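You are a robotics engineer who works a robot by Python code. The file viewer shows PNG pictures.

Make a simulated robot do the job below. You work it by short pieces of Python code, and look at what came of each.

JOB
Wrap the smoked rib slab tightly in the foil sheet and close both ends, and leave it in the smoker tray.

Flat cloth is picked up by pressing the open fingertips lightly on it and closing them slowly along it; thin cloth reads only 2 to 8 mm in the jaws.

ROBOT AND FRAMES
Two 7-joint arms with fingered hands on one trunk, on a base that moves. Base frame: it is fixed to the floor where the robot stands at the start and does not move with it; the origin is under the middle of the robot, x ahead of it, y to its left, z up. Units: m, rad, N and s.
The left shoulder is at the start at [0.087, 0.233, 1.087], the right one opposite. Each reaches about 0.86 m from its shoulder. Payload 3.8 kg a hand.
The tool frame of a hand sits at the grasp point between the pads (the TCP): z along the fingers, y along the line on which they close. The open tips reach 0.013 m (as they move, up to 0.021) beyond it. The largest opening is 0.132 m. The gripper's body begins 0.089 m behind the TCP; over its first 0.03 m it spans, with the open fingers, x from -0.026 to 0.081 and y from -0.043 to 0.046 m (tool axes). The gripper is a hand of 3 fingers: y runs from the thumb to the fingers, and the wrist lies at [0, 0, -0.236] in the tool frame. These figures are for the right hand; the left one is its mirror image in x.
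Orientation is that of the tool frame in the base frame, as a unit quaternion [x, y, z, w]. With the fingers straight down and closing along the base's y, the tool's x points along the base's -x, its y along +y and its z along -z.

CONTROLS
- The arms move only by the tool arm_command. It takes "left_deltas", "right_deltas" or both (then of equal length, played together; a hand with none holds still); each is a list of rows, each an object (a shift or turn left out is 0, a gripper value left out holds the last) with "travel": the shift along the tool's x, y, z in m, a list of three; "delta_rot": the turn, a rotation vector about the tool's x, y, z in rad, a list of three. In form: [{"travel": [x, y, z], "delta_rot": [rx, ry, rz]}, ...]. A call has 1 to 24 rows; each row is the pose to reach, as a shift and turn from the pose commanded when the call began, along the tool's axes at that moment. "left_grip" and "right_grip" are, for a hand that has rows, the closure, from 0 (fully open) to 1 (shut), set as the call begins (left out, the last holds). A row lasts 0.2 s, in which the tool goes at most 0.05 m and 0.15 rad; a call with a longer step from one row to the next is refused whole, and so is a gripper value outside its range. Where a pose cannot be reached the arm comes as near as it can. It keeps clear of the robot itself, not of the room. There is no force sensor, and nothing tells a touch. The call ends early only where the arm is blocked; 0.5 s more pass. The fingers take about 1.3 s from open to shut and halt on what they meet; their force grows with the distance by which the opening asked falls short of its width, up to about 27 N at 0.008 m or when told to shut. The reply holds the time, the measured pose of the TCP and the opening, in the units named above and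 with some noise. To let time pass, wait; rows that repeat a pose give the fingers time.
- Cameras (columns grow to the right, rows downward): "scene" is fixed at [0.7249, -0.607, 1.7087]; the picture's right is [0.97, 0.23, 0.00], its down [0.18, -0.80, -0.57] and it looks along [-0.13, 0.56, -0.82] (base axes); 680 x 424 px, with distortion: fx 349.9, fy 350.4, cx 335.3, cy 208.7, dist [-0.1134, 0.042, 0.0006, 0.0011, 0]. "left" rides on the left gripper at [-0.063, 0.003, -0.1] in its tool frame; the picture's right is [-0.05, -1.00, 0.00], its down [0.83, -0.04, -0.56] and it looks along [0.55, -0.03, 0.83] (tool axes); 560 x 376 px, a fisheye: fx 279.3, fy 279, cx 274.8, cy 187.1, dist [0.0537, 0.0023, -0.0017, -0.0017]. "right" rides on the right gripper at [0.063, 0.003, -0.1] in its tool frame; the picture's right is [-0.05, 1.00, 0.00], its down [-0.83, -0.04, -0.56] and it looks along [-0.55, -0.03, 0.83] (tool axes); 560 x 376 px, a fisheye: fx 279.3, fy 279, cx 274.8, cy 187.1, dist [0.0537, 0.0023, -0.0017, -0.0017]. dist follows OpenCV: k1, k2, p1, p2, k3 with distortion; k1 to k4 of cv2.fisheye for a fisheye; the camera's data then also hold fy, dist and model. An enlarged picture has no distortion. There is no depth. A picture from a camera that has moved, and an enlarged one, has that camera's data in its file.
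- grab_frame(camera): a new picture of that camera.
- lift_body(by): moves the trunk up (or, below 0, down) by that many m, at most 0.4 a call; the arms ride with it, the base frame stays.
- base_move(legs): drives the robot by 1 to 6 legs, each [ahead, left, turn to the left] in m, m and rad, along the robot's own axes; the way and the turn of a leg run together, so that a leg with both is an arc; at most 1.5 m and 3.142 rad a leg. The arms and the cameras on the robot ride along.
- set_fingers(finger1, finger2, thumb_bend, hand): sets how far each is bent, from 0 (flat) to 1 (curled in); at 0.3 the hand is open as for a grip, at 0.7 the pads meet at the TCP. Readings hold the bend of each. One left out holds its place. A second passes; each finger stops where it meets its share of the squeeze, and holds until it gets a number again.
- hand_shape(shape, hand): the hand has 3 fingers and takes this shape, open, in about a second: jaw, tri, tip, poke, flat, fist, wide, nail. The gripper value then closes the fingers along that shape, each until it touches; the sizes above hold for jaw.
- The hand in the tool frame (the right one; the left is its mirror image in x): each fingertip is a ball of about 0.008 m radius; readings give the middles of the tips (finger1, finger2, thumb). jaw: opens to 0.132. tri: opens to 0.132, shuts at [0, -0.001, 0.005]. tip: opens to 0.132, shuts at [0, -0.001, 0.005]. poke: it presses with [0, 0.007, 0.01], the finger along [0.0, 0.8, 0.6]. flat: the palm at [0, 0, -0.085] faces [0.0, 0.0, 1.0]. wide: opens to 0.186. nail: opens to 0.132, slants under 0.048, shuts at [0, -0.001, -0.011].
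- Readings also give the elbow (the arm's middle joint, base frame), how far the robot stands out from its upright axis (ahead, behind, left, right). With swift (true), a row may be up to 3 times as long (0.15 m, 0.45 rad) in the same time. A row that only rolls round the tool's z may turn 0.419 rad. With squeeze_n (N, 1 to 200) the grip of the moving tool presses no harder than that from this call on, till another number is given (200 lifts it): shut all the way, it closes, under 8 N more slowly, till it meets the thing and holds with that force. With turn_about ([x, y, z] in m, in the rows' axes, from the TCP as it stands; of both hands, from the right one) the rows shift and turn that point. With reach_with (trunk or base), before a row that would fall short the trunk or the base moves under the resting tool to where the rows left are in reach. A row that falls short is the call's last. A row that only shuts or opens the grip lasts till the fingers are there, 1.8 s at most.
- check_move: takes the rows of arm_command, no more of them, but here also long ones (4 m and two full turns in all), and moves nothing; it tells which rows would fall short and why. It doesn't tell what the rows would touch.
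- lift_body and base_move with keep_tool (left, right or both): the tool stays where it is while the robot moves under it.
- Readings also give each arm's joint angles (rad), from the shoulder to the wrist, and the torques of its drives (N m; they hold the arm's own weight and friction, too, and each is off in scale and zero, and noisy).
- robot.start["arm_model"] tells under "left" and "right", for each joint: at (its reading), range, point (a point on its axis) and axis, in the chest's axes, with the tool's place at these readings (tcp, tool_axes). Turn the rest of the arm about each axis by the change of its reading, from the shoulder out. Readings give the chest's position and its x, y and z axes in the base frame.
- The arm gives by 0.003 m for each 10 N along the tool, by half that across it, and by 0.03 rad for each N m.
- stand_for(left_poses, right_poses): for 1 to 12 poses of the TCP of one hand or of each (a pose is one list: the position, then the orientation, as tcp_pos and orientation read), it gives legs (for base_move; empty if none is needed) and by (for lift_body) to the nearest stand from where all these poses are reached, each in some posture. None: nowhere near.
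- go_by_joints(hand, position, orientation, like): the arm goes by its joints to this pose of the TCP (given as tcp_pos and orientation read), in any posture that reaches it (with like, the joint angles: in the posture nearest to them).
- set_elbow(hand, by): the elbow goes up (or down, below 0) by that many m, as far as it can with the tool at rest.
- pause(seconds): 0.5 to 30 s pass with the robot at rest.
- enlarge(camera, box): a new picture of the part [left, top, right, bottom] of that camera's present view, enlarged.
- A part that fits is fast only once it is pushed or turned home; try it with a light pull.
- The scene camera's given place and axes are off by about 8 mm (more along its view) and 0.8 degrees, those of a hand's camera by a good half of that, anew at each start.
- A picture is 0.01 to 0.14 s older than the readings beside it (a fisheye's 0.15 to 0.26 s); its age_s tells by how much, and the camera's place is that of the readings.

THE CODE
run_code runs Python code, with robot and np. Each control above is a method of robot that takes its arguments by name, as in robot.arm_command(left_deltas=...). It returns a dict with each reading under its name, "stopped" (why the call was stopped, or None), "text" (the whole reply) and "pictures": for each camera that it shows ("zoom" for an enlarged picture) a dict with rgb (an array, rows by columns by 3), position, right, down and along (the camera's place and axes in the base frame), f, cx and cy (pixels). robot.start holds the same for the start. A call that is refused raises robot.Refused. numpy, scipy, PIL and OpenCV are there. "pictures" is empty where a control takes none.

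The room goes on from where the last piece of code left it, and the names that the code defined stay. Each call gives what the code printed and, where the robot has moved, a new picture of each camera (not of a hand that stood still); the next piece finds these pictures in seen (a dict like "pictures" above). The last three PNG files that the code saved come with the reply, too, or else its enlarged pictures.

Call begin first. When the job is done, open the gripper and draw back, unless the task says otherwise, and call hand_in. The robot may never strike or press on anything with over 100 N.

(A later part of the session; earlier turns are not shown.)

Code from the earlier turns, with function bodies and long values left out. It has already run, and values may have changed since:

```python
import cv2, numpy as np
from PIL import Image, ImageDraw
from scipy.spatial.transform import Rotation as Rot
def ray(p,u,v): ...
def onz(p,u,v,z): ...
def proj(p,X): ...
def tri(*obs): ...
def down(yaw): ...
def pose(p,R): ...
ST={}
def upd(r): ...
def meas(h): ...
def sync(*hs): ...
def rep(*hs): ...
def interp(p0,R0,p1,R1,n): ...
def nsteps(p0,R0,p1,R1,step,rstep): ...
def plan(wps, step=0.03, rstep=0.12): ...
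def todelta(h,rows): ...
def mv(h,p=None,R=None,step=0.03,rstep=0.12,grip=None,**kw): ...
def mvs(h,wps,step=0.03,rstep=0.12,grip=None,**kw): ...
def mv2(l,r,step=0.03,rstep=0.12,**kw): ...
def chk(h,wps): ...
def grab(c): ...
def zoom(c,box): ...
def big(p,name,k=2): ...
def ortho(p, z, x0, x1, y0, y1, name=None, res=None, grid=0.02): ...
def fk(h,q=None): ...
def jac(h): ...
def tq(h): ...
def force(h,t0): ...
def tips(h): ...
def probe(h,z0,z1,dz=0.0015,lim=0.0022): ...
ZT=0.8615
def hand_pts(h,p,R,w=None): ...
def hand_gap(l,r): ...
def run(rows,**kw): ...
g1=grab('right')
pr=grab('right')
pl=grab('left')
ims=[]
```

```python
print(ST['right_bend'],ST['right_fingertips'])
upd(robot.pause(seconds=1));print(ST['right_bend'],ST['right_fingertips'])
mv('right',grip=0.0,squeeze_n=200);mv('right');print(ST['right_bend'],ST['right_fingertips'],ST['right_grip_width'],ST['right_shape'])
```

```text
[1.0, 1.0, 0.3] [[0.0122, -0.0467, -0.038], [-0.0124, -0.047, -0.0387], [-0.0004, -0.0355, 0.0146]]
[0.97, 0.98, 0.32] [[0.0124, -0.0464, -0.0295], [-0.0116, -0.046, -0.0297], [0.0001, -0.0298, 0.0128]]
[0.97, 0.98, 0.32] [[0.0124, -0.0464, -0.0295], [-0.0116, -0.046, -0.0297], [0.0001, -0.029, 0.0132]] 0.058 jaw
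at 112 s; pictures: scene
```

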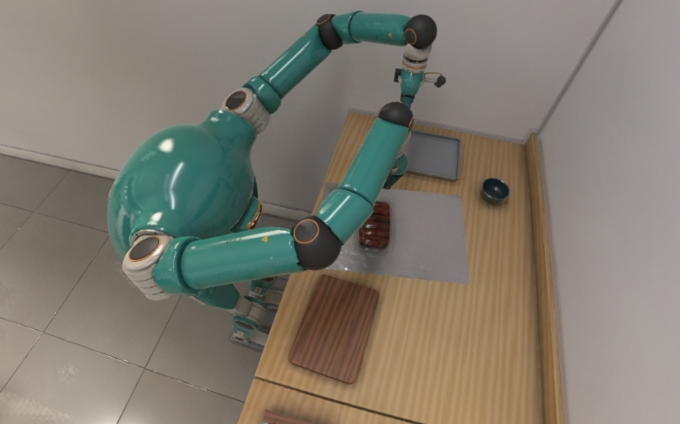

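```python
def fs(h='right'): print(ST[h+'_bend'],ST[h+'_fingertips'],ST[h+'_grip_width'],ST[h+'_shape'],ST['stopped'])
upd(robot.set_fingers(hand='right',finger1=1.0,finger2=1.0));fs()
upd(robot.set_fingers(hand='right',thumb_bend=0.0));fs()
upd(robot.pause(seconds=1));fs()
big(grab('right'),'a.png')
```

```text
[1.0, 1.0, 0.31] [[0.0124, -0.0449, -0.0358], [-0.0127, -0.0451, -0.0362], [0.0006, -0.0314, 0.0137]] 0.0376 fingers None
[1.0, 1.0, 0.31] [[0.0121, -0.0432, -0.0356], [-0.0116, -0.0437, -0.0345], [0.0004, -0.0271, 0.0142]] 0.0376 fingers None
[0.99, 0.99, 0.31] [[0.012, -0.0406, -0.0352], [-0.0121, -0.0415, -0.0353], [-0.0001, -0.026, 0.0137]] 0.0379 fingers None
at 117 s; pictures: scene, right, a.png
```

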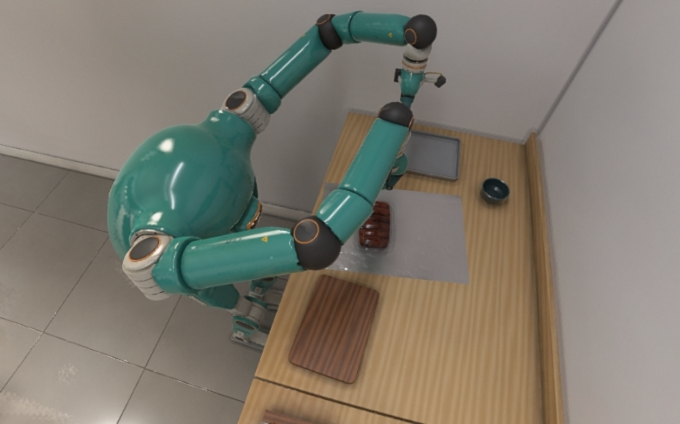

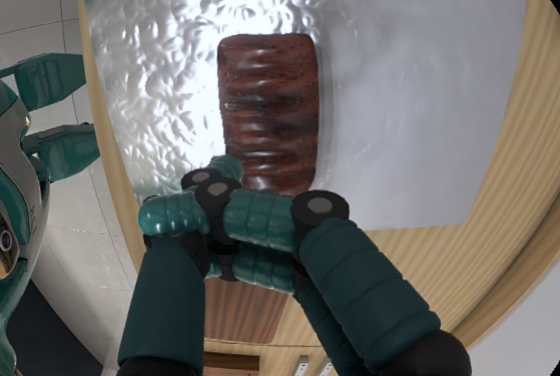

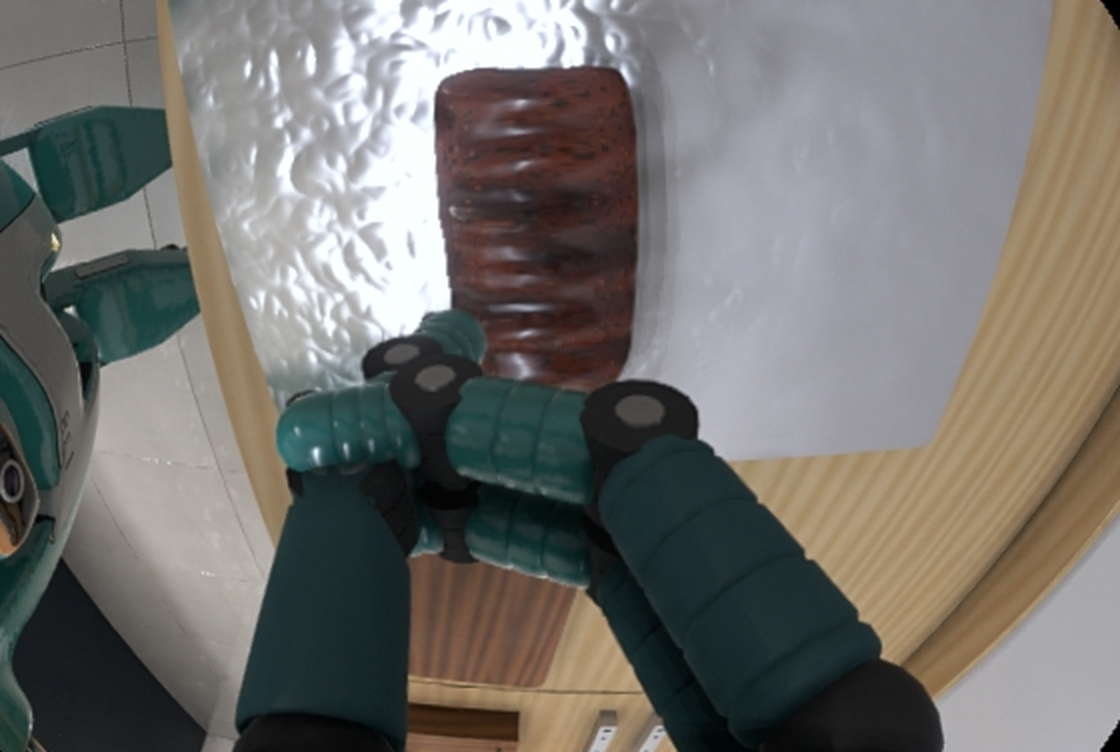

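```python
upd(robot.set_fingers(hand='right',finger1=0.0,finger2=0.0,thumb_bend=0.0));fs()
for i in range(4):
    upd(robot.pause(seconds=2));fs()
```

```text
[1.0, 1.0, 0.31] [[0.0119, -0.0437, -0.0353], [-0.0119, -0.0437, -0.0348], [-0.0004, -0.0288, 0.0138]] 0.0376 fingers None
[1.0, 1.0, 0.32] [[0.0123, -0.049, -0.0357], [-0.0125, -0.0492, -0.0361], [-0.0001, -0.0333, 0.0138]] 0.0373 fingers None
[1.0, 1.0, 0.32] [[0.0124, -0.05, -0.0356], [-0.0122, -0.0499, -0.0359], [-0.0007, -0.0351, 0.0138]] 0.0373 fingers None
[1.0, 1.0, 0.32] [[0.0124, -0.05, -0.0356], [-0.0122, -0.0499, -0.0359], [-0.0007, -0.0351, 0.0138]] 0.0375 fingers None
[1.0, 1.0, 0.32] [[0.0124, -0.05, -0.0356], [-0.0122, -0.0499, -0.0359], [-0.0007, -0.0351, 0.0138]] 0.0374 fingers None
at 127 s; pictures: scene
```

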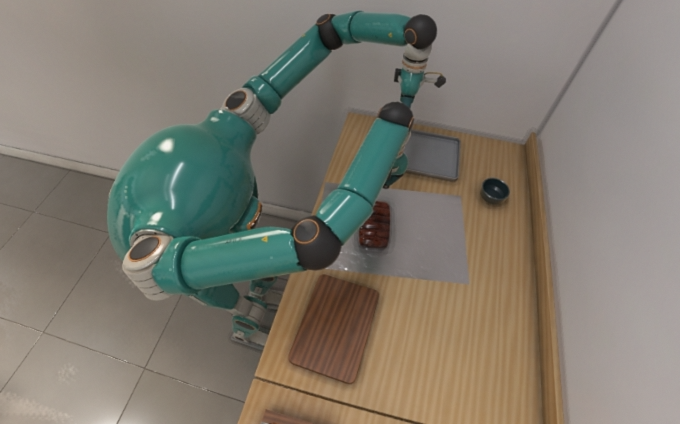

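```python
upd(robot.hand_shape(shape='fist',hand='right'));fs()
upd(robot.pause(seconds=1));fs()
a=grab('right')['rgb']
upd(robot.set_fingers(hand='right',thumb_bend=0.0));fs()
upd(robot.pause(seconds=1));fs()
b=grab('right')['rgb']
Image.fromarray(np.hstack([a,b])).save('a.png')
```

```text
[1.0, 1.0, 1.0] [[0.0121, -0.0369, -0.0746], [-0.0122, -0.0374, -0.0765], [0.0002, 0.0212, -0.0133]] 0.0002 fist None
[1.0, 1.0, 1.0] [[0.0122, -0.0371, -0.0759], [-0.0117, -0.0358, -0.077], [0.0004, 0.021, -0.013]] 0.0002 fist None
[1.0, 1.0, 0.32] [[0.0118, -0.0366, -0.077], [-0.0118, -0.0349, -0.08], [-0.0003, 0.0048, 0.0043]] 0.0774 fingers None
[1.0, 1.0, 0.18] [[0.0122, -0.0366, -0.0781], [-0.011, -0.0344, -0.0833], [-0.0003, -0.018, 0.0139]] 0.0802 fingers None
at 131 s; pictures: scene, right, a.png
```

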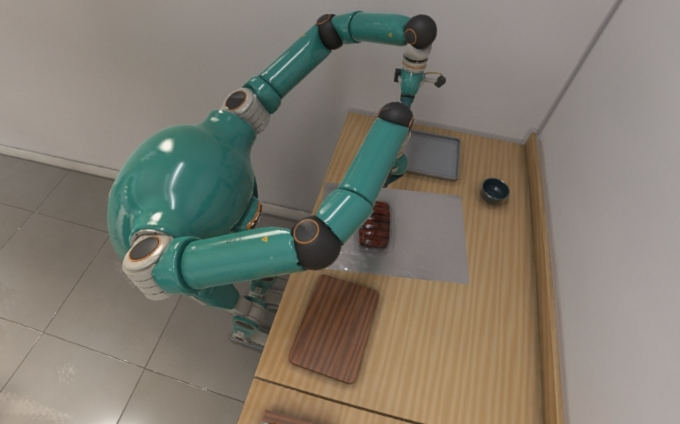

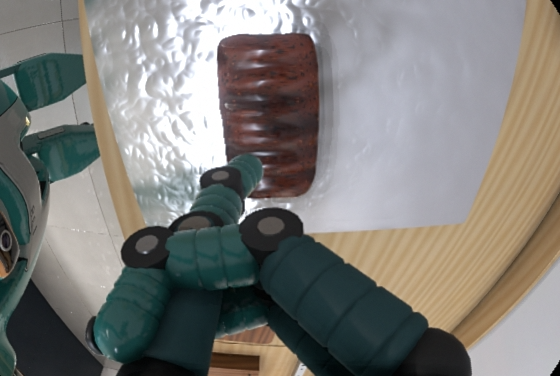

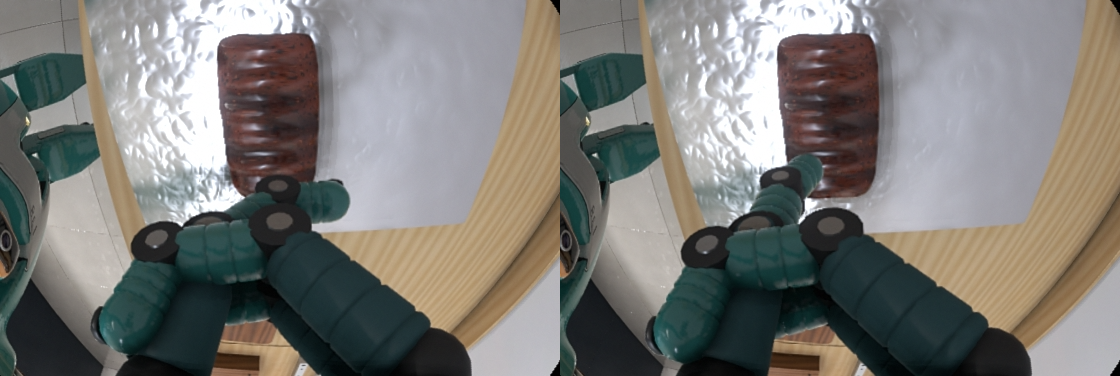

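```python
for i in range(3):
    upd(robot.pause(seconds=1.5));fs()
upd(robot.set_fingers(hand='right',thumb_bend=0.0));fs()
upd(robot.pause(seconds=1.5));fs()
```

```text
[1.0, 1.0, 0.18] [[0.0118, -0.0368, -0.079], [-0.0112, -0.0338, -0.0844], [-0.0003, -0.0208, 0.014]] 0.0801 fingers None
[1.0, 1.0, 0.17] [[0.0118, -0.0368, -0.079], [-0.0122, -0.0336, -0.0863], [0.0, -0.0228, 0.0142]] 0.0802 fingers None
[1.0, 1.0, 0.16] [[0.0118, -0.0368, -0.079], [-0.0123, -0.0345, -0.0876], [0.0005, -0.0242, 0.0137]] 0.0802 fingers None
[1.0, 1.0, 0.17] [[0.0133, -0.0372, -0.0868], [-0.012, -0.0348, -0.0874], [-0.0005, -0.0455, 0.0133]] 0.085 fingers None
[1.0, 1.0, 0.04] [[0.0117, -0.0372, -0.0897], [-0.0122, -0.0354, -0.0901], [0.0001, -0.0923, -0.0064]] 0.0859 fingers None
at 139 s; pictures: scene, right
```

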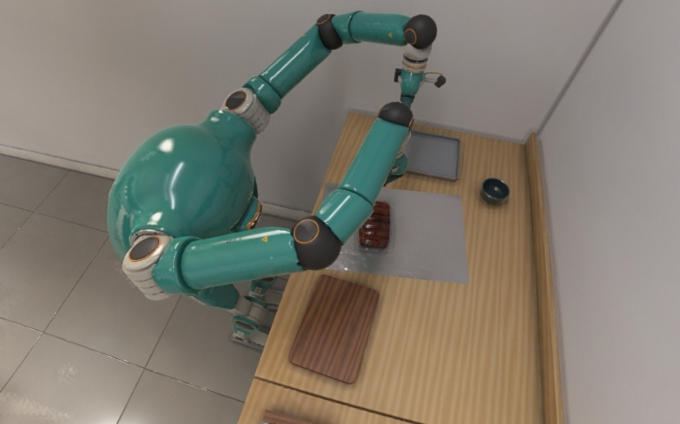

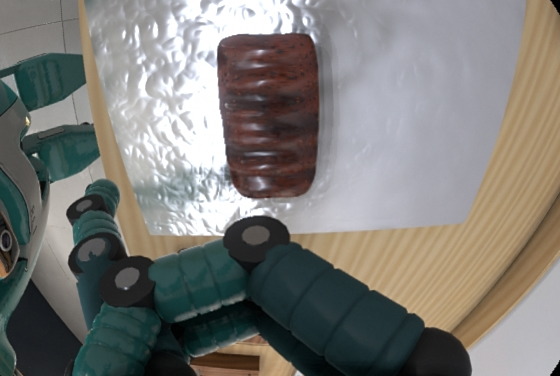

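```python
upd(robot.set_fingers(hand='right',thumb_bend=0.0));fs()
upd(robot.pause(seconds=1.5));fs()
upd(robot.set_fingers(hand='right',finger1=0.3,finger2=0.3));fs()
for i in range(2):
    upd(robot.pause(seconds=1.5));fs()
```

```text
[1.0, 1.0, 0.04] [[0.0117, -0.0372, -0.0897], [-0.0122, -0.0354, -0.0901], [0.0004, -0.0929, -0.0068]] 0.0855 fingers None
[1.0, 1.0, 0.04] [[0.0117, -0.0372, -0.0897], [-0.0122, -0.0354, -0.0901], [0.0004, -0.0929, -0.0068]] 0.0855 fingers None
[1.0, 1.0, 0.06] [[0.012, -0.0446, -0.0849], [-0.012, -0.0412, -0.0846], [0.0005, -0.0919, -0.0056]] 0.0762 fingers None
[1.0, 1.0, 0.06] [[0.012, -0.0446, -0.0849], [-0.0116, -0.0427, -0.0838], [0.0005, -0.0919, -0.0056]] 0.0761 fingers None
[1.0, 1.0, 0.06] [[0.012, -0.0446, -0.0849], [-0.0116, -0.0427, -0.0838], [0.0005, -0.0919, -0.0056]] 0.0761 fingers None
at 145 s; pictures: scene, right
```

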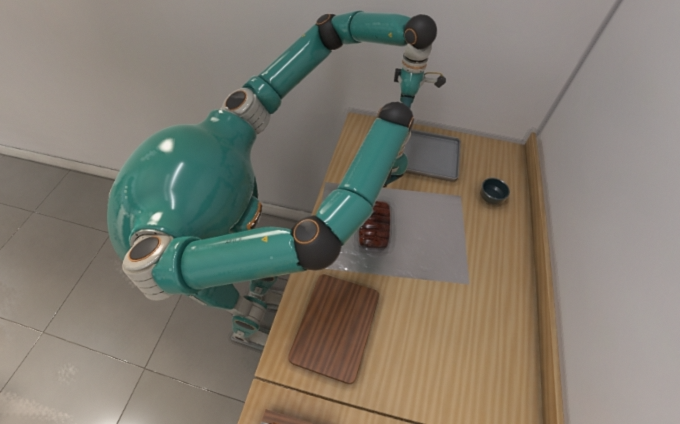

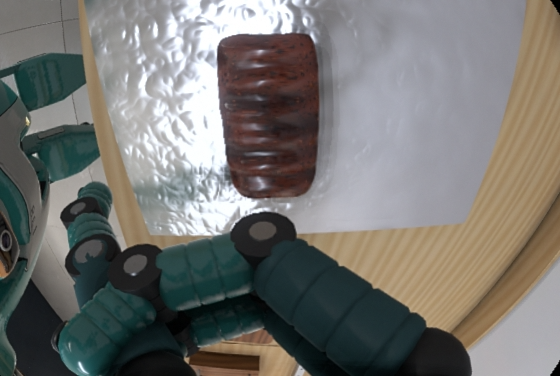

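```python
upd(robot.hand_shape(shape='wide',hand='right'));fs()
for i in range(3):
    upd(robot.pause(seconds=1.5));fs()
```

```text
[1.0, 1.0, 0.18] [[0.0123, -0.0491, -0.0759], [-0.0117, -0.0469, -0.0775], [-0.0003, -0.0841, -0.0024]] 0.0703 wide None
[1.0, 1.0, 0.16] [[0.0125, -0.0495, -0.0759], [-0.0118, -0.0474, -0.0761], [-0.0003, -0.0841, -0.0024]] 0.0709 wide None
[1.0, 1.0, 0.16] [[0.0112, -0.05, -0.0749], [-0.0118, -0.0474, -0.0761], [-0.0003, -0.0841, -0.0024]] 0.0709 wide None
[1.0, 1.0, 0.16] [[0.0112, -0.05, -0.0749], [-0.0115, -0.0487, -0.0761], [-0.0003, -0.0841, -0.0024]] 0.0713 wide None
at 151 s; pictures: scene, right
```

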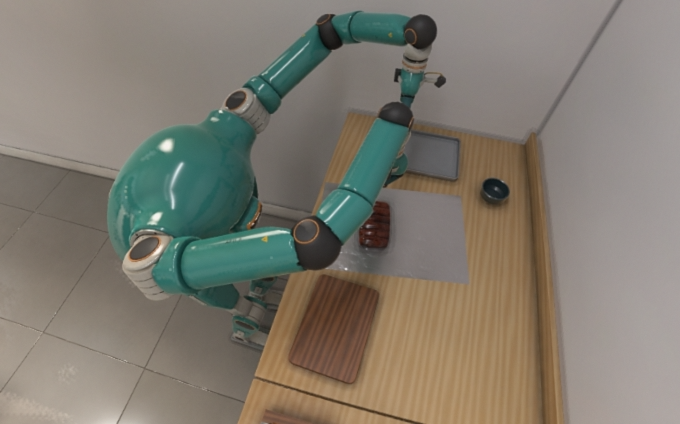

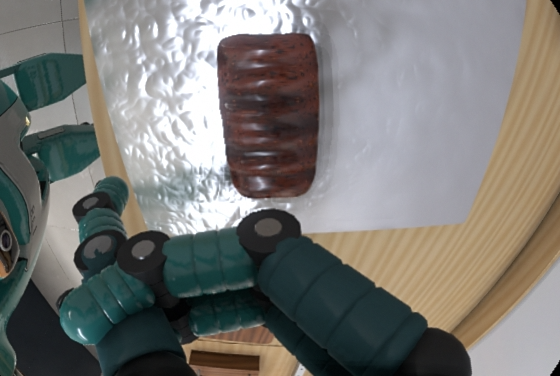

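```python
def sf(n=1,**k):
    upd(robot.set_fingers(hand='right',**k));print(k,end=' ');fs()
    for i in range(n): upd(robot.pause(seconds=1.5));fs()
sf(thumb_bend=0.0,finger1=1.0,finger2=1.0)
sf(finger1=0.85)
sf(finger1=0.7)
sf(finger1=0.0)
```

```text
{'thumb_bend': 0.0, 'finger1': 1.0, 'finger2': 1.0} [1.0, 1.0, 0.15] [[0.0122, -0.0445, -0.0802], [-0.0122, -0.043, -0.0805], [-0.0002, -0.0874, -0.0027]] 0.0746 fingers None
[1.0, 1.0, 0.15] [[0.0122, -0.0445, -0.0802], [-0.0122, -0.043, -0.0805], [-0.0002, -0.0876, -0.0024]] 0.075 fingers None
{'finger1': 0.85} [1.0, 1.0, 0.14] [[0.0124, -0.0464, -0.0803], [-0.0122, -0.043, -0.0805], [-0.0002, -0.0876, -0.0024]] 0.0727 fingers None
[1.0, 1.0, 0.14] [[0.0123, -0.0459, -0.0789], [-0.0122, -0.043, -0.0805], [0.0002, -0.0877, -0.0041]] 0.0722 fingers None
{'finger1': 0.7} [1.0, 1.0, 0.14] [[0.0123, -0.0459, -0.0789], [-0.0122, -0.043, -0.0805], [0.0002, -0.0877, -0.0041]] 0.0722 fingers None
[1.0, 1.0, 0.14] [[0.0115, -0.0468, -0.0792], [-0.0122, -0.043, -0.0805], [0.0002, -0.0877, -0.0041]] 0.0721 fingers None
{'finger1': 0.0} [1.0, 1.0, 0.14] [[0.0115, -0.0468, -0.0792], [-0.0122, -0.043, -0.0805], [0.0002, -0.0877, -0.0041]] 0.0721 fingers None
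[1.0, 1.0, 0.14] [[0.0115, -0.0468, -0.0792], [-0.0121, -0.0424, -0.0813], [0.0002, -0.0877, -0.0041]] 0.0722 fingers None
at 163 s; pictures: scene
```

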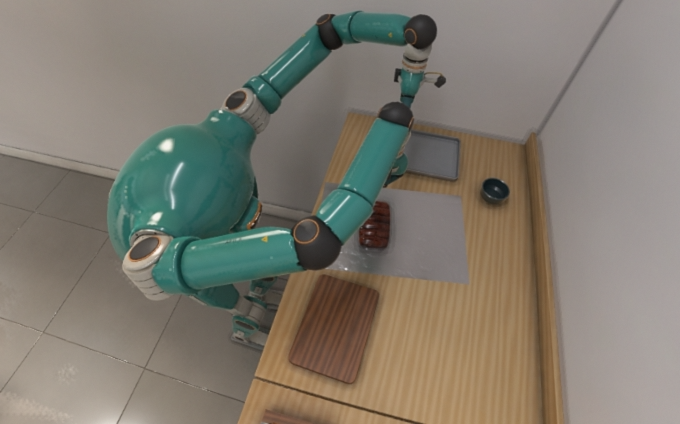

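```python
def frame(y,z):
    z=np.array(z,float);z/=np.linalg.norm(z);y=np.array(y,float);y-=z*(y@z);y/=np.linalg.norm(y)
    return Rot.from_matrix(np.stack([np.cross(y,z),y,z],1))
sf(n=0,thumb_bend=0.0,finger1=1.0,finger2=1.0)
mv('right',[.72,-.14,1.0],down(0))
Rl=frame([-1,0,0],[0,-0.6,-0.8])
chk('left',[([.72,.10,1.02],down(170)),([.72,.03,1.02],Rl)])
mv('left',[.72,.10,1.02],down(170));rep('left')
mv('left',[.72,.04,1.02],Rl);rep('left')
pl=grab('left');c=proj(pl,[.72,-.14,1.05])[0];print(c)
zoom('left',[c[0]-110,c[1]-90,c[0]+110,c[1]+90])
```

```text
{'thumb_bend': 0.0, 'finger1': 1.0, 'finger2': 1.0} [1.0, 1.0, 0.15] [[0.0119, -0.0441, -0.0806], [-0.0121, -0.0424, -0.0813], [0.0002, -0.0877, -0.0041]] 0.0749 fingers None
every row is in reach
left fingertips at the last pose, as now bent (base frame): [[0.646, 0.036, 1.009], [0.646, 0.017, 1.023], [0.795, 0.028, 1.017]]
left p [0.7189 0.1002 1.02  ] y [-0.985  0.17  -0.002] z [ 0.001 -0.002 -1.   ] w 0.1311 elb [0.5023 0.3044 1.2078] q [ 2.314  1.48  -1.484  1.815 -1.175  1.693  0.679]
t 168.4 stop None base [0.2386, -0.1695, -0.0] out [0.565, 0.28, 0.55, 0.316] trunk [-0.377, 0.104]
!! left elbow y 0.3377
left p [0.7189 0.0392 1.0209] y [-1.    -0.004  0.   ] z [ 0.003 -0.602 -0.798] w 0.1311 elb [0.4641 0.3377 1.1761] q [ 2.084  1.642 -1.389  1.813 -0.745  1.265  0.59 ]
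t 169.9 stop None base [0.2386, -0.1695, -0.0] out [0.566, 0.28, 0.585, 0.316] trunk [-0.377, 0.104]
[267.2549 266.4633]
at 170 s; pictures: scene, right, left, 205_zoom.png
```

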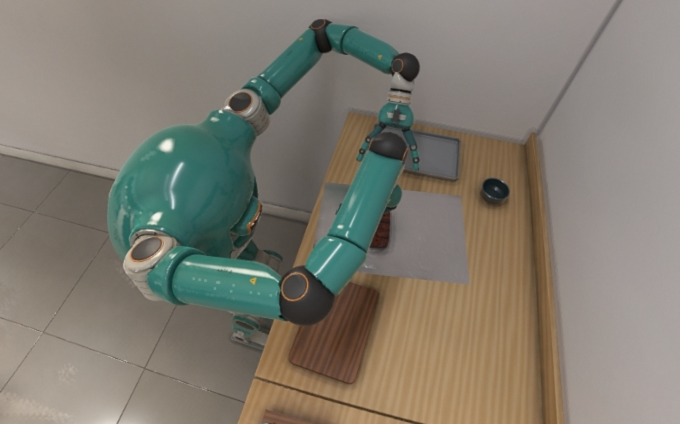

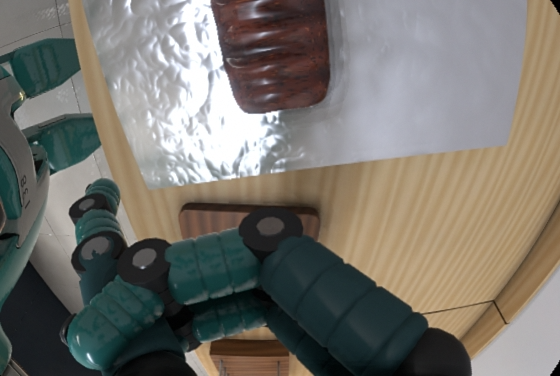

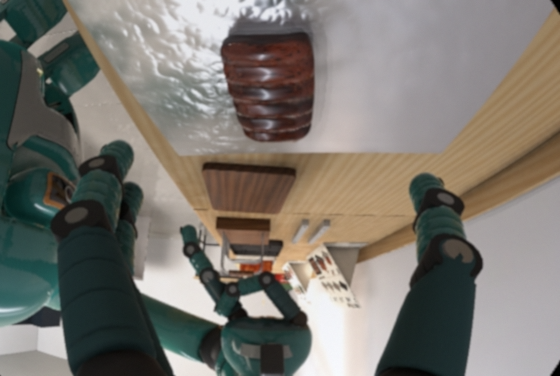

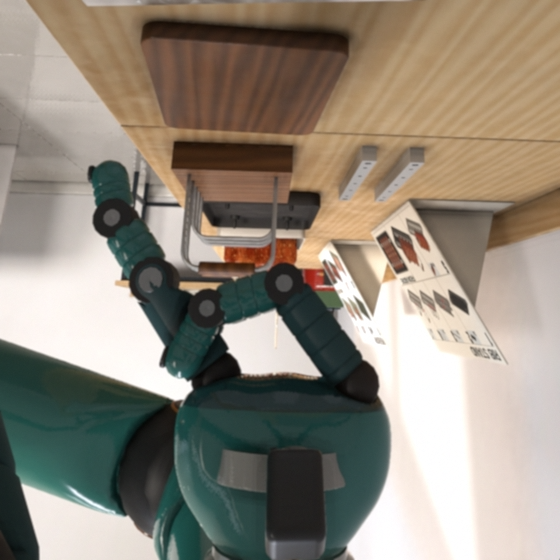

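```python
r=upd(robot.base_move(legs=[[0,-0.045,0]]));sync();rep()
upd(robot.hand_shape(shape='wide',hand='right'));fs()
for i in range(4):
    upd(robot.pause(seconds=8));fs()
def look():
    pl=grab('left');c=proj(pl,meas('right')[0]+[0,0,.05])[0]
    return zoom('left',[c[0]-110,c[1]-90,c[0]+110,c[1]+90])
look()
```

```text
left p [ 0.7191 -0.0046  1.0205] y [-1.    -0.004  0.001] z [ 0.001 -0.601 -0.799] w 0.1311 elb [0.4673 0.2933 1.1791] q [ 2.084  1.642 -1.389  1.813 -0.745  1.265  0.59 ]
right p [ 0.7189 -0.183   0.9997] y [1.    0.003 0.   ] z [-0.     0.006 -1.   ] w 0.0758 elb [ 0.6403 -0.4651  1.1765] q [ 2.238  0.632 -1.215  1.489  1.82  -1.74   1.384]
t 171.3 stop None base [0.2427, -0.2173, -0.003] out [0.566, 0.28, 0.585, 0.316] trunk [-0.379, 0.103]
[1.0, 1.0, 0.25] [[0.0122, -0.0501, -0.0676], [-0.0122, -0.0495, -0.0679], [-0.0002, -0.0658, 0.0067]] 0.0631 wide None
[1.0, 1.0, 0.31] [[0.0115, -0.0535, -0.0692], [-0.0121, -0.0519, -0.0701], [-0.0001, -0.072, 0.0058]] 0.0569 wide None
[1.0, 1.0, 0.31] [[0.0113, -0.054, -0.0678], [-0.0121, -0.0519, -0.0701], [0.0004, -0.0731, 0.0051]] 0.0569 wide None
[1.0, 1.0, 0.31] [[0.0113, -0.054, -0.0678], [-0.0123, -0.0529, -0.07], [0.0004, -0.0731, 0.0051]] 0.0569 wide None
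[1.0, 1.0, 0.31] [[0.0113, -0.054, -0.0678], [-0.0123, -0.0529, -0.07], [0.0004, -0.0731, 0.0051]] 0.0569 wide None
at 206 s; pictures: scene, right, left, 214_zoom.png
```

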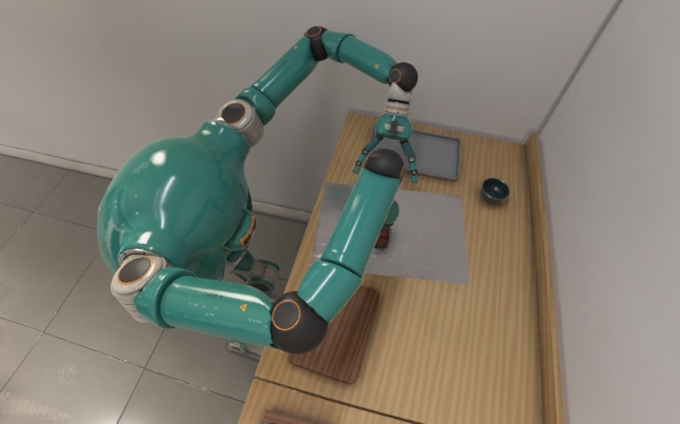

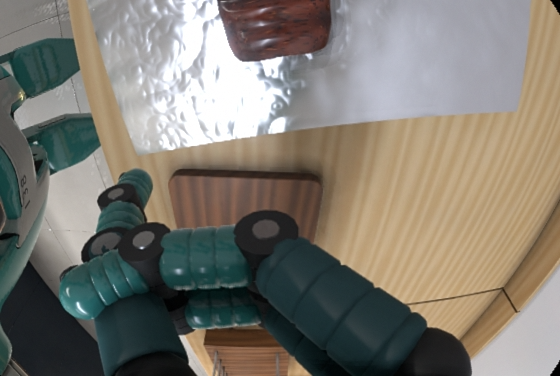

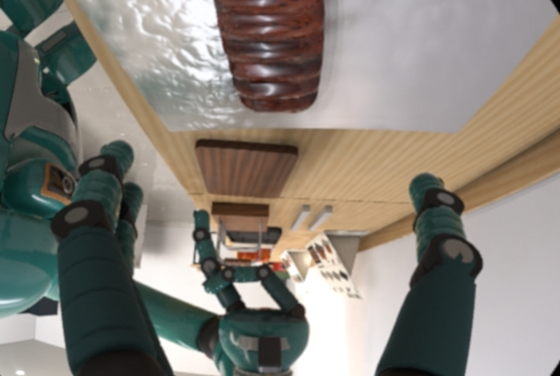

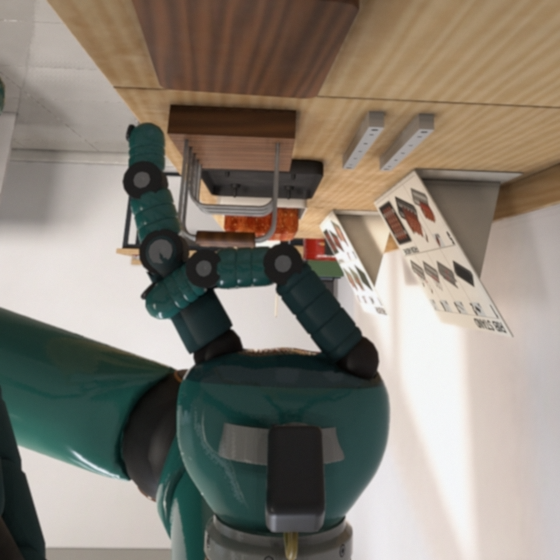

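```python
upd(robot.hand_shape(shape='nail',hand='right'));fs()
mv('right',grip=0.62,squeeze_n=200);fs()
for i in range(3):
    upd(robot.pause(seconds=2));fs()
look()
```

```text
[1.0, 1.0, 0.3] [[0.012, -0.0534, -0.0623], [-0.0125, -0.0514, -0.0643], [0.0001, -0.0639, 0.0099]] 0.0578 nail None
[1.0, 1.0, 0.37] [[0.0117, -0.0452, -0.0633], [-0.0119, -0.0436, -0.0646], [0.0, -0.0245, 0.0084]] 0.0502 nail None
[1.0, 1.0, 0.86] [[0.0122, -0.0438, -0.0626], [-0.0122, -0.0424, -0.0637], [-0.0004, -0.0005, -0.0171]] 0.0 nail None
[1.0, 1.0, 0.86] [[0.0122, -0.0438, -0.0626], [-0.0124, -0.0434, -0.0644], [-0.0002, 0.0001, -0.0151]] 0.0 nail None
[1.0, 1.0, 0.78] [[0.0122, -0.0438, -0.0626], [-0.0124, -0.0434, -0.0644], [-0.0001, -0.0021, -0.0155]] 0.0027 nail None
at 217 s; pictures: scene, right, 222_zoom.png
```

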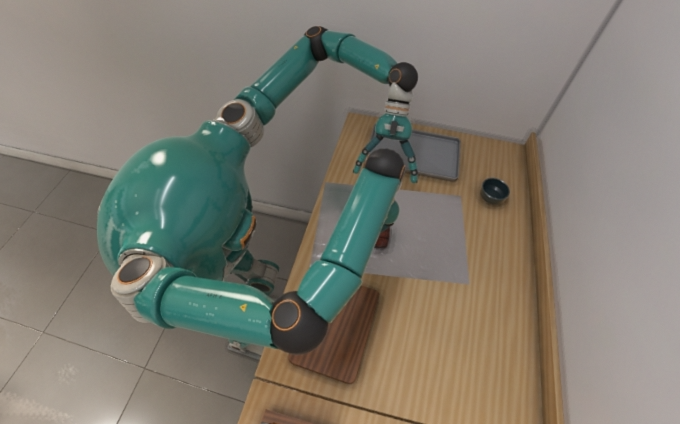

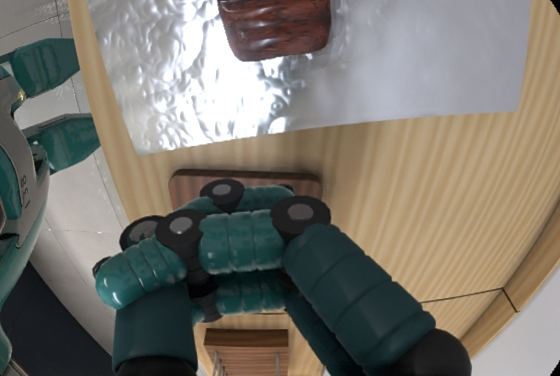

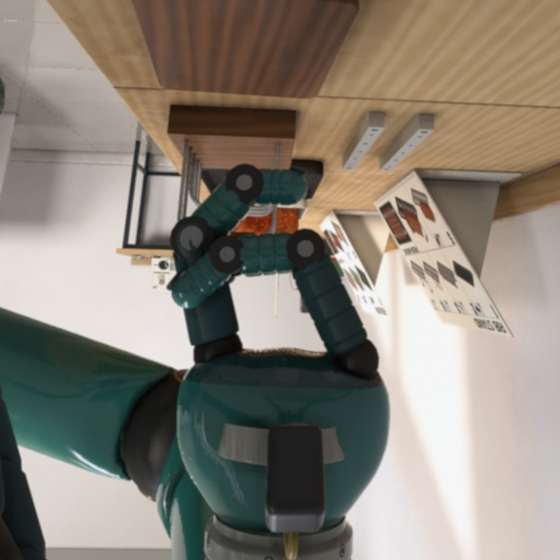

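```python
sf(n=3,thumb_bend=0.0)
look()
```

```text
{'thumb_bend': 0.0} [1.0, 1.0, 0.33] [[0.0115, -0.0365, -0.0611], [-0.012, -0.0374, -0.0619], [0.0004, -0.0156, 0.009]] 0.0605 fingers None
[1.0, 1.0, 0.3] [[0.0118, -0.0374, -0.0605], [-0.012, -0.0374, -0.0619], [0.0001, -0.0265, 0.0141]] 0.0615 fingers None
[1.0, 1.0, 0.3] [[0.0118, -0.0374, -0.0605], [-0.012, -0.0374, -0.0619], [0.0001, -0.0265, 0.0141]] 0.0615 fingers None
[1.0, 1.0, 0.3] [[0.0118, -0.0374, -0.0605], [-0.012, -0.0374, -0.0619], [0.0001, -0.0265, 0.0141]] 0.0615 fingers None
at 225 s; pictures: scene, right, 229_zoom.png
```

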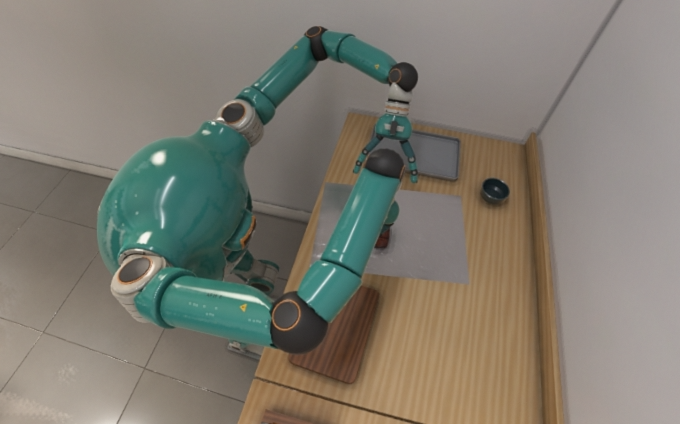

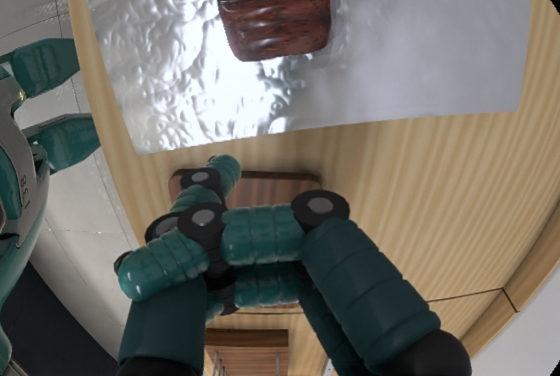

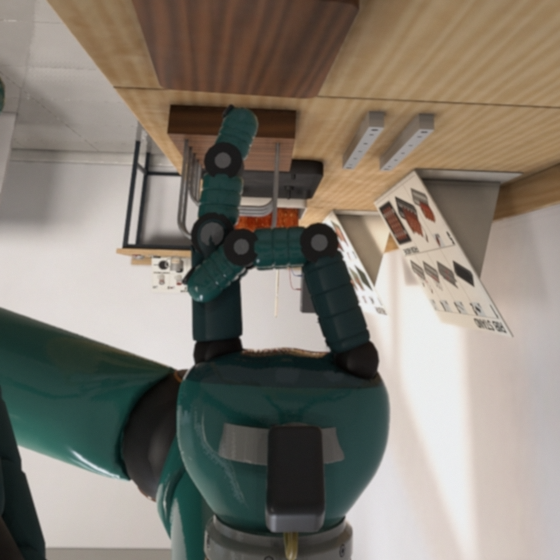

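```python
upd(robot.hand_shape(shape='poke',hand='right'));fs()
for i in range(3):
    upd(robot.pause(seconds=2));fs()
look()
```

```text
[0.91, 0.91, 1.0] [[0.0119, -0.0087, -0.0375], [-0.012, -0.0101, -0.0361], [-0.0011, 0.0378, -0.0176]] 0.0 poke None
[0.91, 0.92, 1.0] [[0.0119, -0.0087, -0.0375], [-0.0119, -0.0086, -0.0366], [-0.0004, 0.0375, -0.0174]] 0.0 poke None
[0.91, 0.92, 1.0] [[0.0119, -0.0087, -0.0375], [-0.0119, -0.0086, -0.0366], [-0.0004, 0.0375, -0.0174]] 0.0 poke None
[0.91, 0.92, 1.0] [[0.0119, -0.0087, -0.0375], [-0.0119, -0.0086, -0.0366], [-0.0004, 0.0375, -0.0174]] 0.0 poke None
at 232 s; pictures: scene, right, 236_zoom.png
```

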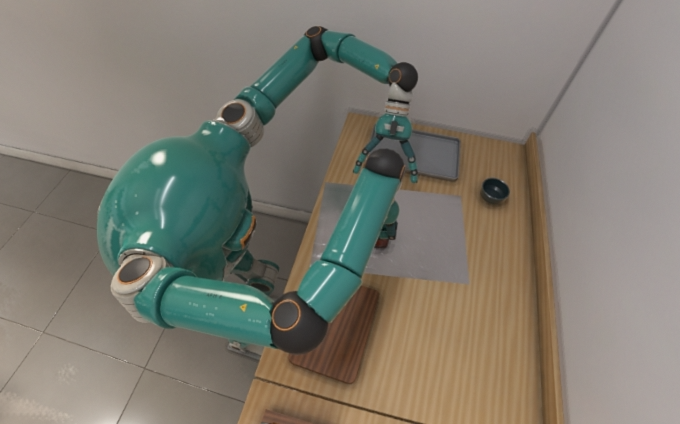

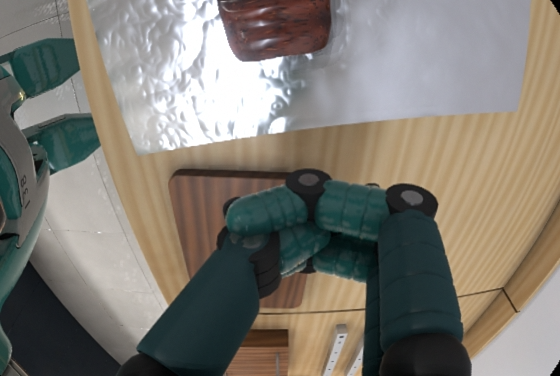

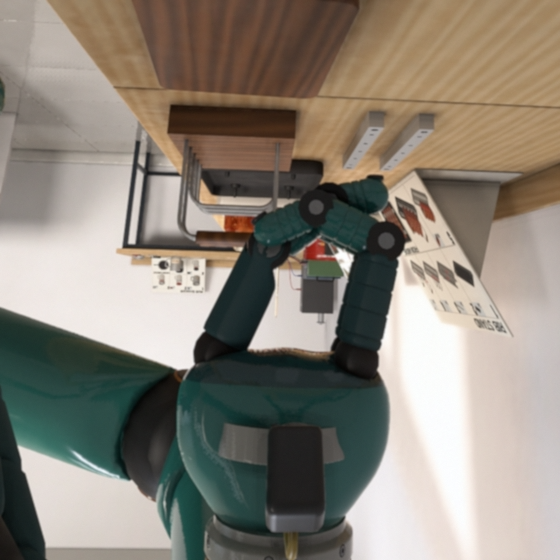

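```python
sf(n=3,finger1=0.0,finger2=0.0)
look()
```

```text
{'finger1': 0.0, 'finger2': 0.0} [0.91, 0.92, 1.0] [[0.0115, -0.0189, -0.0279], [-0.0113, -0.0191, -0.0292], [-0.0002, 0.0288, -0.0127]] 0.0372 fingers None
[0.9, 0.91, 0.92] [[0.0123, -0.0253, -0.0219], [-0.0123, -0.0253, -0.0226], [-0.0012, 0.023, -0.0076]] 0.0362 fingers None
[0.89, 0.89, 0.92] [[0.0125, -0.0264, -0.018], [-0.0116, -0.027, -0.019], [-0.0002, 0.021, -0.0069]] 0.0353 fingers None
[0.88, 0.88, 0.93] [[0.0121, -0.0275, -0.0144], [-0.0122, -0.0279, -0.016], [0.0002, 0.02, -0.0056]] 0.0346 fingers None
at 238 s; pictures: scene, right, 243_zoom.png
```

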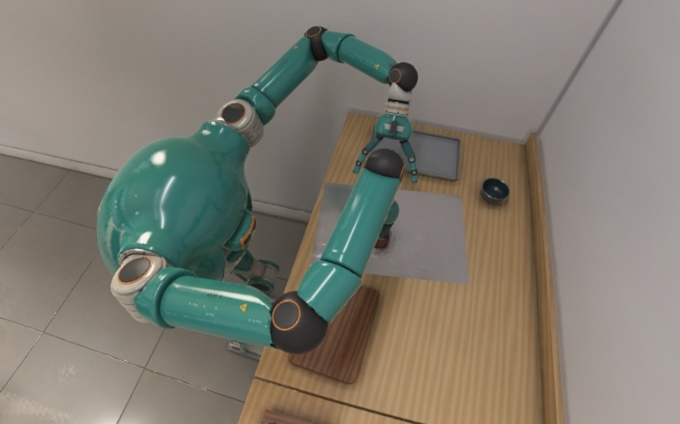

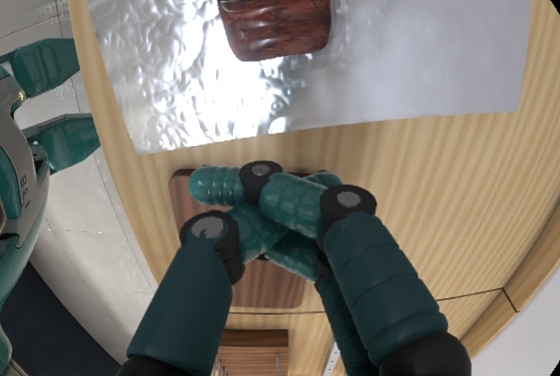

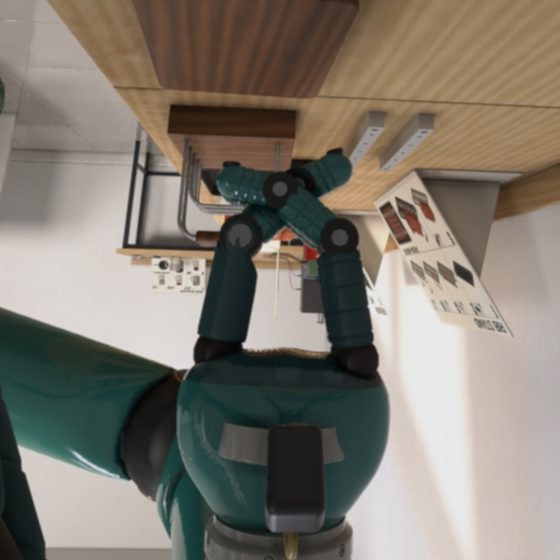

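```python
upd(robot.hand_shape(shape='poke',hand='right'));fs()
for i in range(3):
    upd(robot.pause(seconds=2));fs()
look()
sf(n=3,finger1=0.0,finger2=0.0)
look()
```

```text
[0.92, 0.92, 1.0] [[0.0121, -0.0078, -0.0375], [-0.0119, -0.0098, -0.0381], [-0.0001, 0.036, -0.0182]] 0.0 poke None
[0.91, 0.92, 1.0] [[0.013, -0.0073, -0.0383], [-0.0118, -0.0079, -0.0382], [0.0002, 0.0371, -0.0184]] 0.0 poke None
[0.91, 0.92, 1.0] [[0.013, -0.0073, -0.0383], [-0.0118, -0.0079, -0.0382], [0.0002, 0.0371, -0.0184]] 0.0 poke None
[0.91, 0.92, 1.0] [[0.0123, -0.0079, -0.038], [-0.0118, -0.0079, -0.0382], [0.0002, 0.0371, -0.0184]] 0.0 poke None
{'finger1': 0.0, 'finger2': 0.0} [0.91, 0.92, 1.0] [[0.0119, -0.0183, -0.0302], [-0.012, -0.0182, -0.0303], [-0.0002, 0.0289, -0.0129]] 0.036 fingers None
[0.91, 0.91, 0.93] [[0.012, -0.024, -0.0257], [-0.0115, -0.0238, -0.0253], [-0.0008, 0.023, -0.0079]] 0.0353 fingers None
[0.9, 0.9, 0.93] [[0.0121, -0.0267, -0.0208], [-0.0121, -0.0263, -0.0207], [-0.0003, 0.0198, -0.0061]] 0.0348 fingers None
[0.89, 0.89, 0.93] [[0.0122, -0.0268, -0.0174], [-0.0124, -0.0278, -0.0186], [-0.0002, 0.0193, -0.0062]] 0.0341 fingers None
at 251 s; pictures: scene, 250_zoom.png, 256_zoom.png
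```

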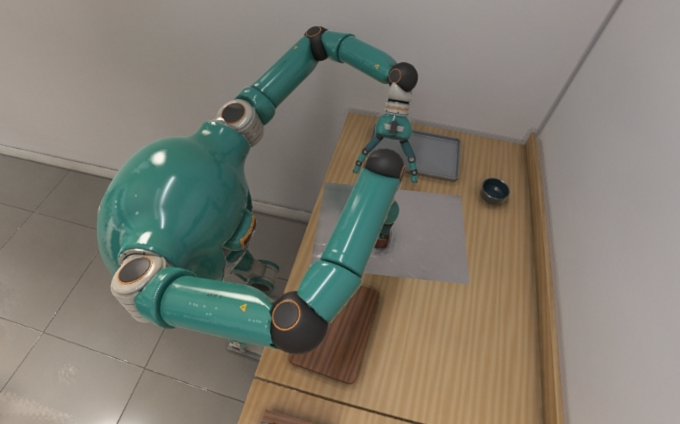

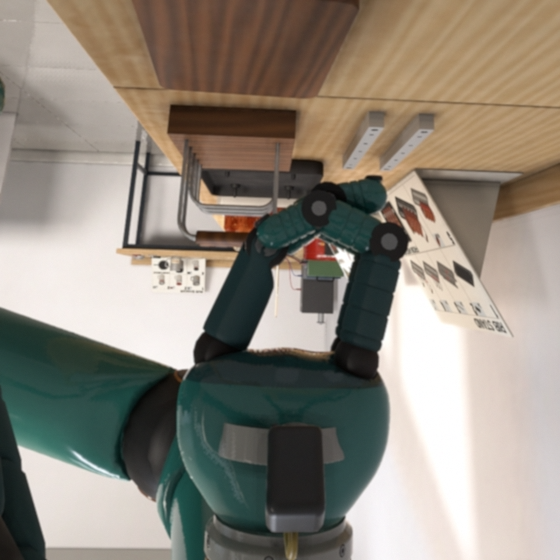

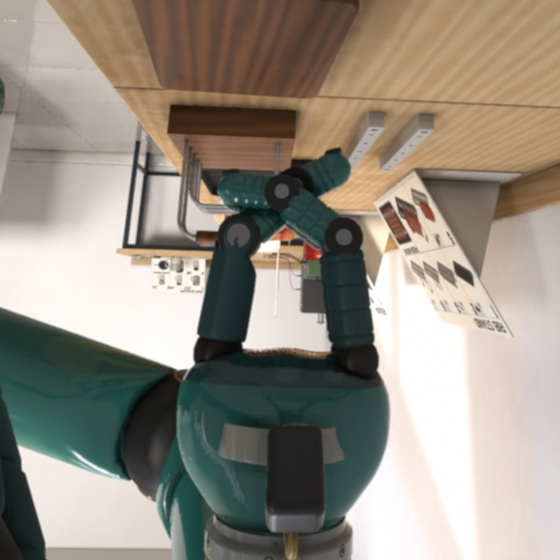

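```python
upd(robot.hand_shape(shape='flat',hand='right'));fs()
for i in range(3):
    upd(robot.pause(seconds=2));fs()
look()
upd(robot.hand_shape(shape='wide',hand='right'));fs()
for i in range(3):
    upd(robot.pause(seconds=2));fs()
look()
```

```text
[0.77, 0.77, 0.16] [[0.0125, -0.0149, 0.0035], [-0.0118, -0.0134, 0.0058], [0.0002, 0.0202, 0.0029]] 0.1262 flat None
[0.77, 0.77, 0.16] [[0.0123, -0.0142, 0.0051], [-0.0119, -0.0148, 0.005], [0.0003, 0.0215, 0.0016]] 0.1262 flat None
[0.77, 0.76, 0.16] [[0.0123, -0.0142, 0.0051], [-0.0124, -0.013, 0.0072], [0.0003, 0.0215, 0.0016]] 0.1262 flat None
[0.77, 0.76, 0.16] [[0.0123, -0.0142, 0.0051], [-0.0124, -0.013, 0.0072], [0.0003, 0.0215, 0.0016]] 0.1262 flat None
[0.27, 0.3, 0.64] [[0.0123, 0.0767, 0.0037], [-0.0124, 0.0734, 0.0054], [0.0001, -0.0521, 0.012]] 0.1319 wide None
[0.02, 0.01, 0.0] [[0.0121, 0.1017, -0.0115], [-0.0115, 0.1028, -0.0132], [-0.0007, -0.1006, -0.0146]] 0.1857 wide None
[0.02, 0.01, 0.0] [[0.0121, 0.1017, -0.0115], [-0.0115, 0.1028, -0.0132], [-0.0007, -0.1006, -0.0146]] 0.1857 wide None
[0.02, 0.01, 0.0] [[0.0121, 0.1017, -0.0115], [-0.0115, 0.1028, -0.0132], [-0.0007, -0.1006, -0.0146]] 0.1857 wide None
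at 265 s; pictures: scene, right, 263_zoom.png, 269_zoom.png
```

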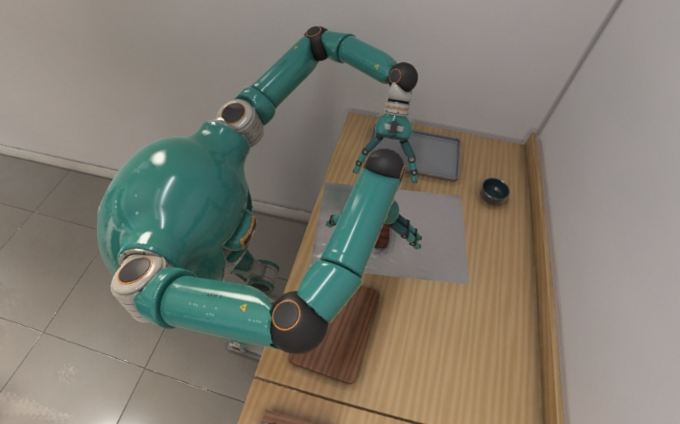

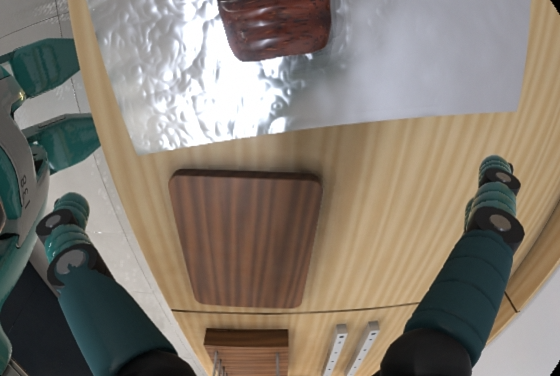

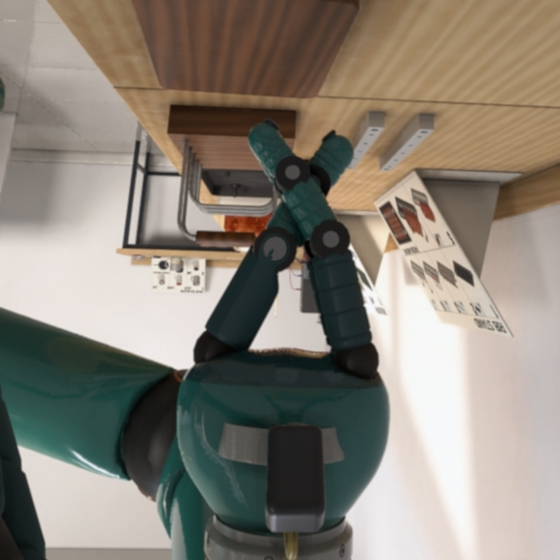

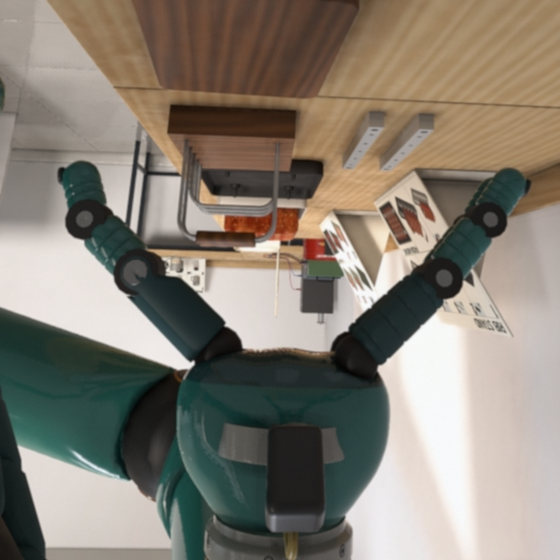

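```python
upd(robot.hand_shape(shape='jaw',hand='right'));fs()
mv('left',[.70,.10,1.04],down(180));rep('left')
mv('right',[.718,-.068,.95],down(6.6),grip=0.12)
mv('right',[.718,-.068,.89],step=0.015)
probe('right',0.882,0.870,lim=0.002)
rep('right');fs()
```

```text
[0.28, 0.29, 0.2] [[0.0113, 0.0766, 0.0041], [-0.0121, 0.0748, 0.0045], [-0.0001, -0.0758, 0.0026]] 0.1315 jaw None
left p [0.7014 0.0998 1.0402] y [-1.    -0.003  0.004] z [-0.004 -0.001 -1.   ] w 0.1311 elb [0.4782 0.2795 1.2   ] q [ 2.267  1.593 -1.382  1.82  -1.171  1.787  0.768]
t 267.1 stop None base [0.2427, -0.2175, -0.003] out [0.563, 0.28, 0.571, 0.316] trunk [-0.379, 0.103]
0.8805 meas 0.8794 tipz [0.8741 0.873  0.8757] F [-0.2 -0.5  0.2] w 0.1147
0.879 meas 0.8784 tipz [0.8731 0.872  0.8747] F [-0.5  0.1 -0.7] w 0.1147
0.8775 meas 0.8773 tipz [0.872  0.8709 0.8736] F [ 0.  -0.4  0.9] w 0.1147
0.876 meas 0.8765 tipz [0.8712 0.8701 0.8728] F [ 0.2 -0.3  0.2] w 0.1147
0.8745 meas 0.8747 tipz [0.8694 0.8683 0.871 ] F [ 0.1  1.4 -0.6] w 0.1147
0.873 meas 0.8742 tipz [0.8691 0.8683 0.8703] F [-0.5  1.7  0.1] w 0.1156
right p [ 0.7163 -0.0682  0.8742] y [ 0.993  0.116 -0.   ] z [ 0.    -0.003 -1.   ] w 0.1156 elb [ 0.6335 -0.3581  1.1094] q [ 2.128  0.25  -1.333  1.187  1.644 -1.564  1.278]
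t 274.0 stop None base [0.2427, -0.2175, -0.003] out [0.558, 0.28, 0.571, 0.31] trunk [-0.379, 0.103]
[0.35, 0.35, 0.35] [[0.0119, 0.0659, 0.0051], [-0.0123, 0.0657, 0.0059], [-0.0007, -0.0666, 0.0039]] 0.1156 jaw None
at 274 s; pictures: scene, right, left
```

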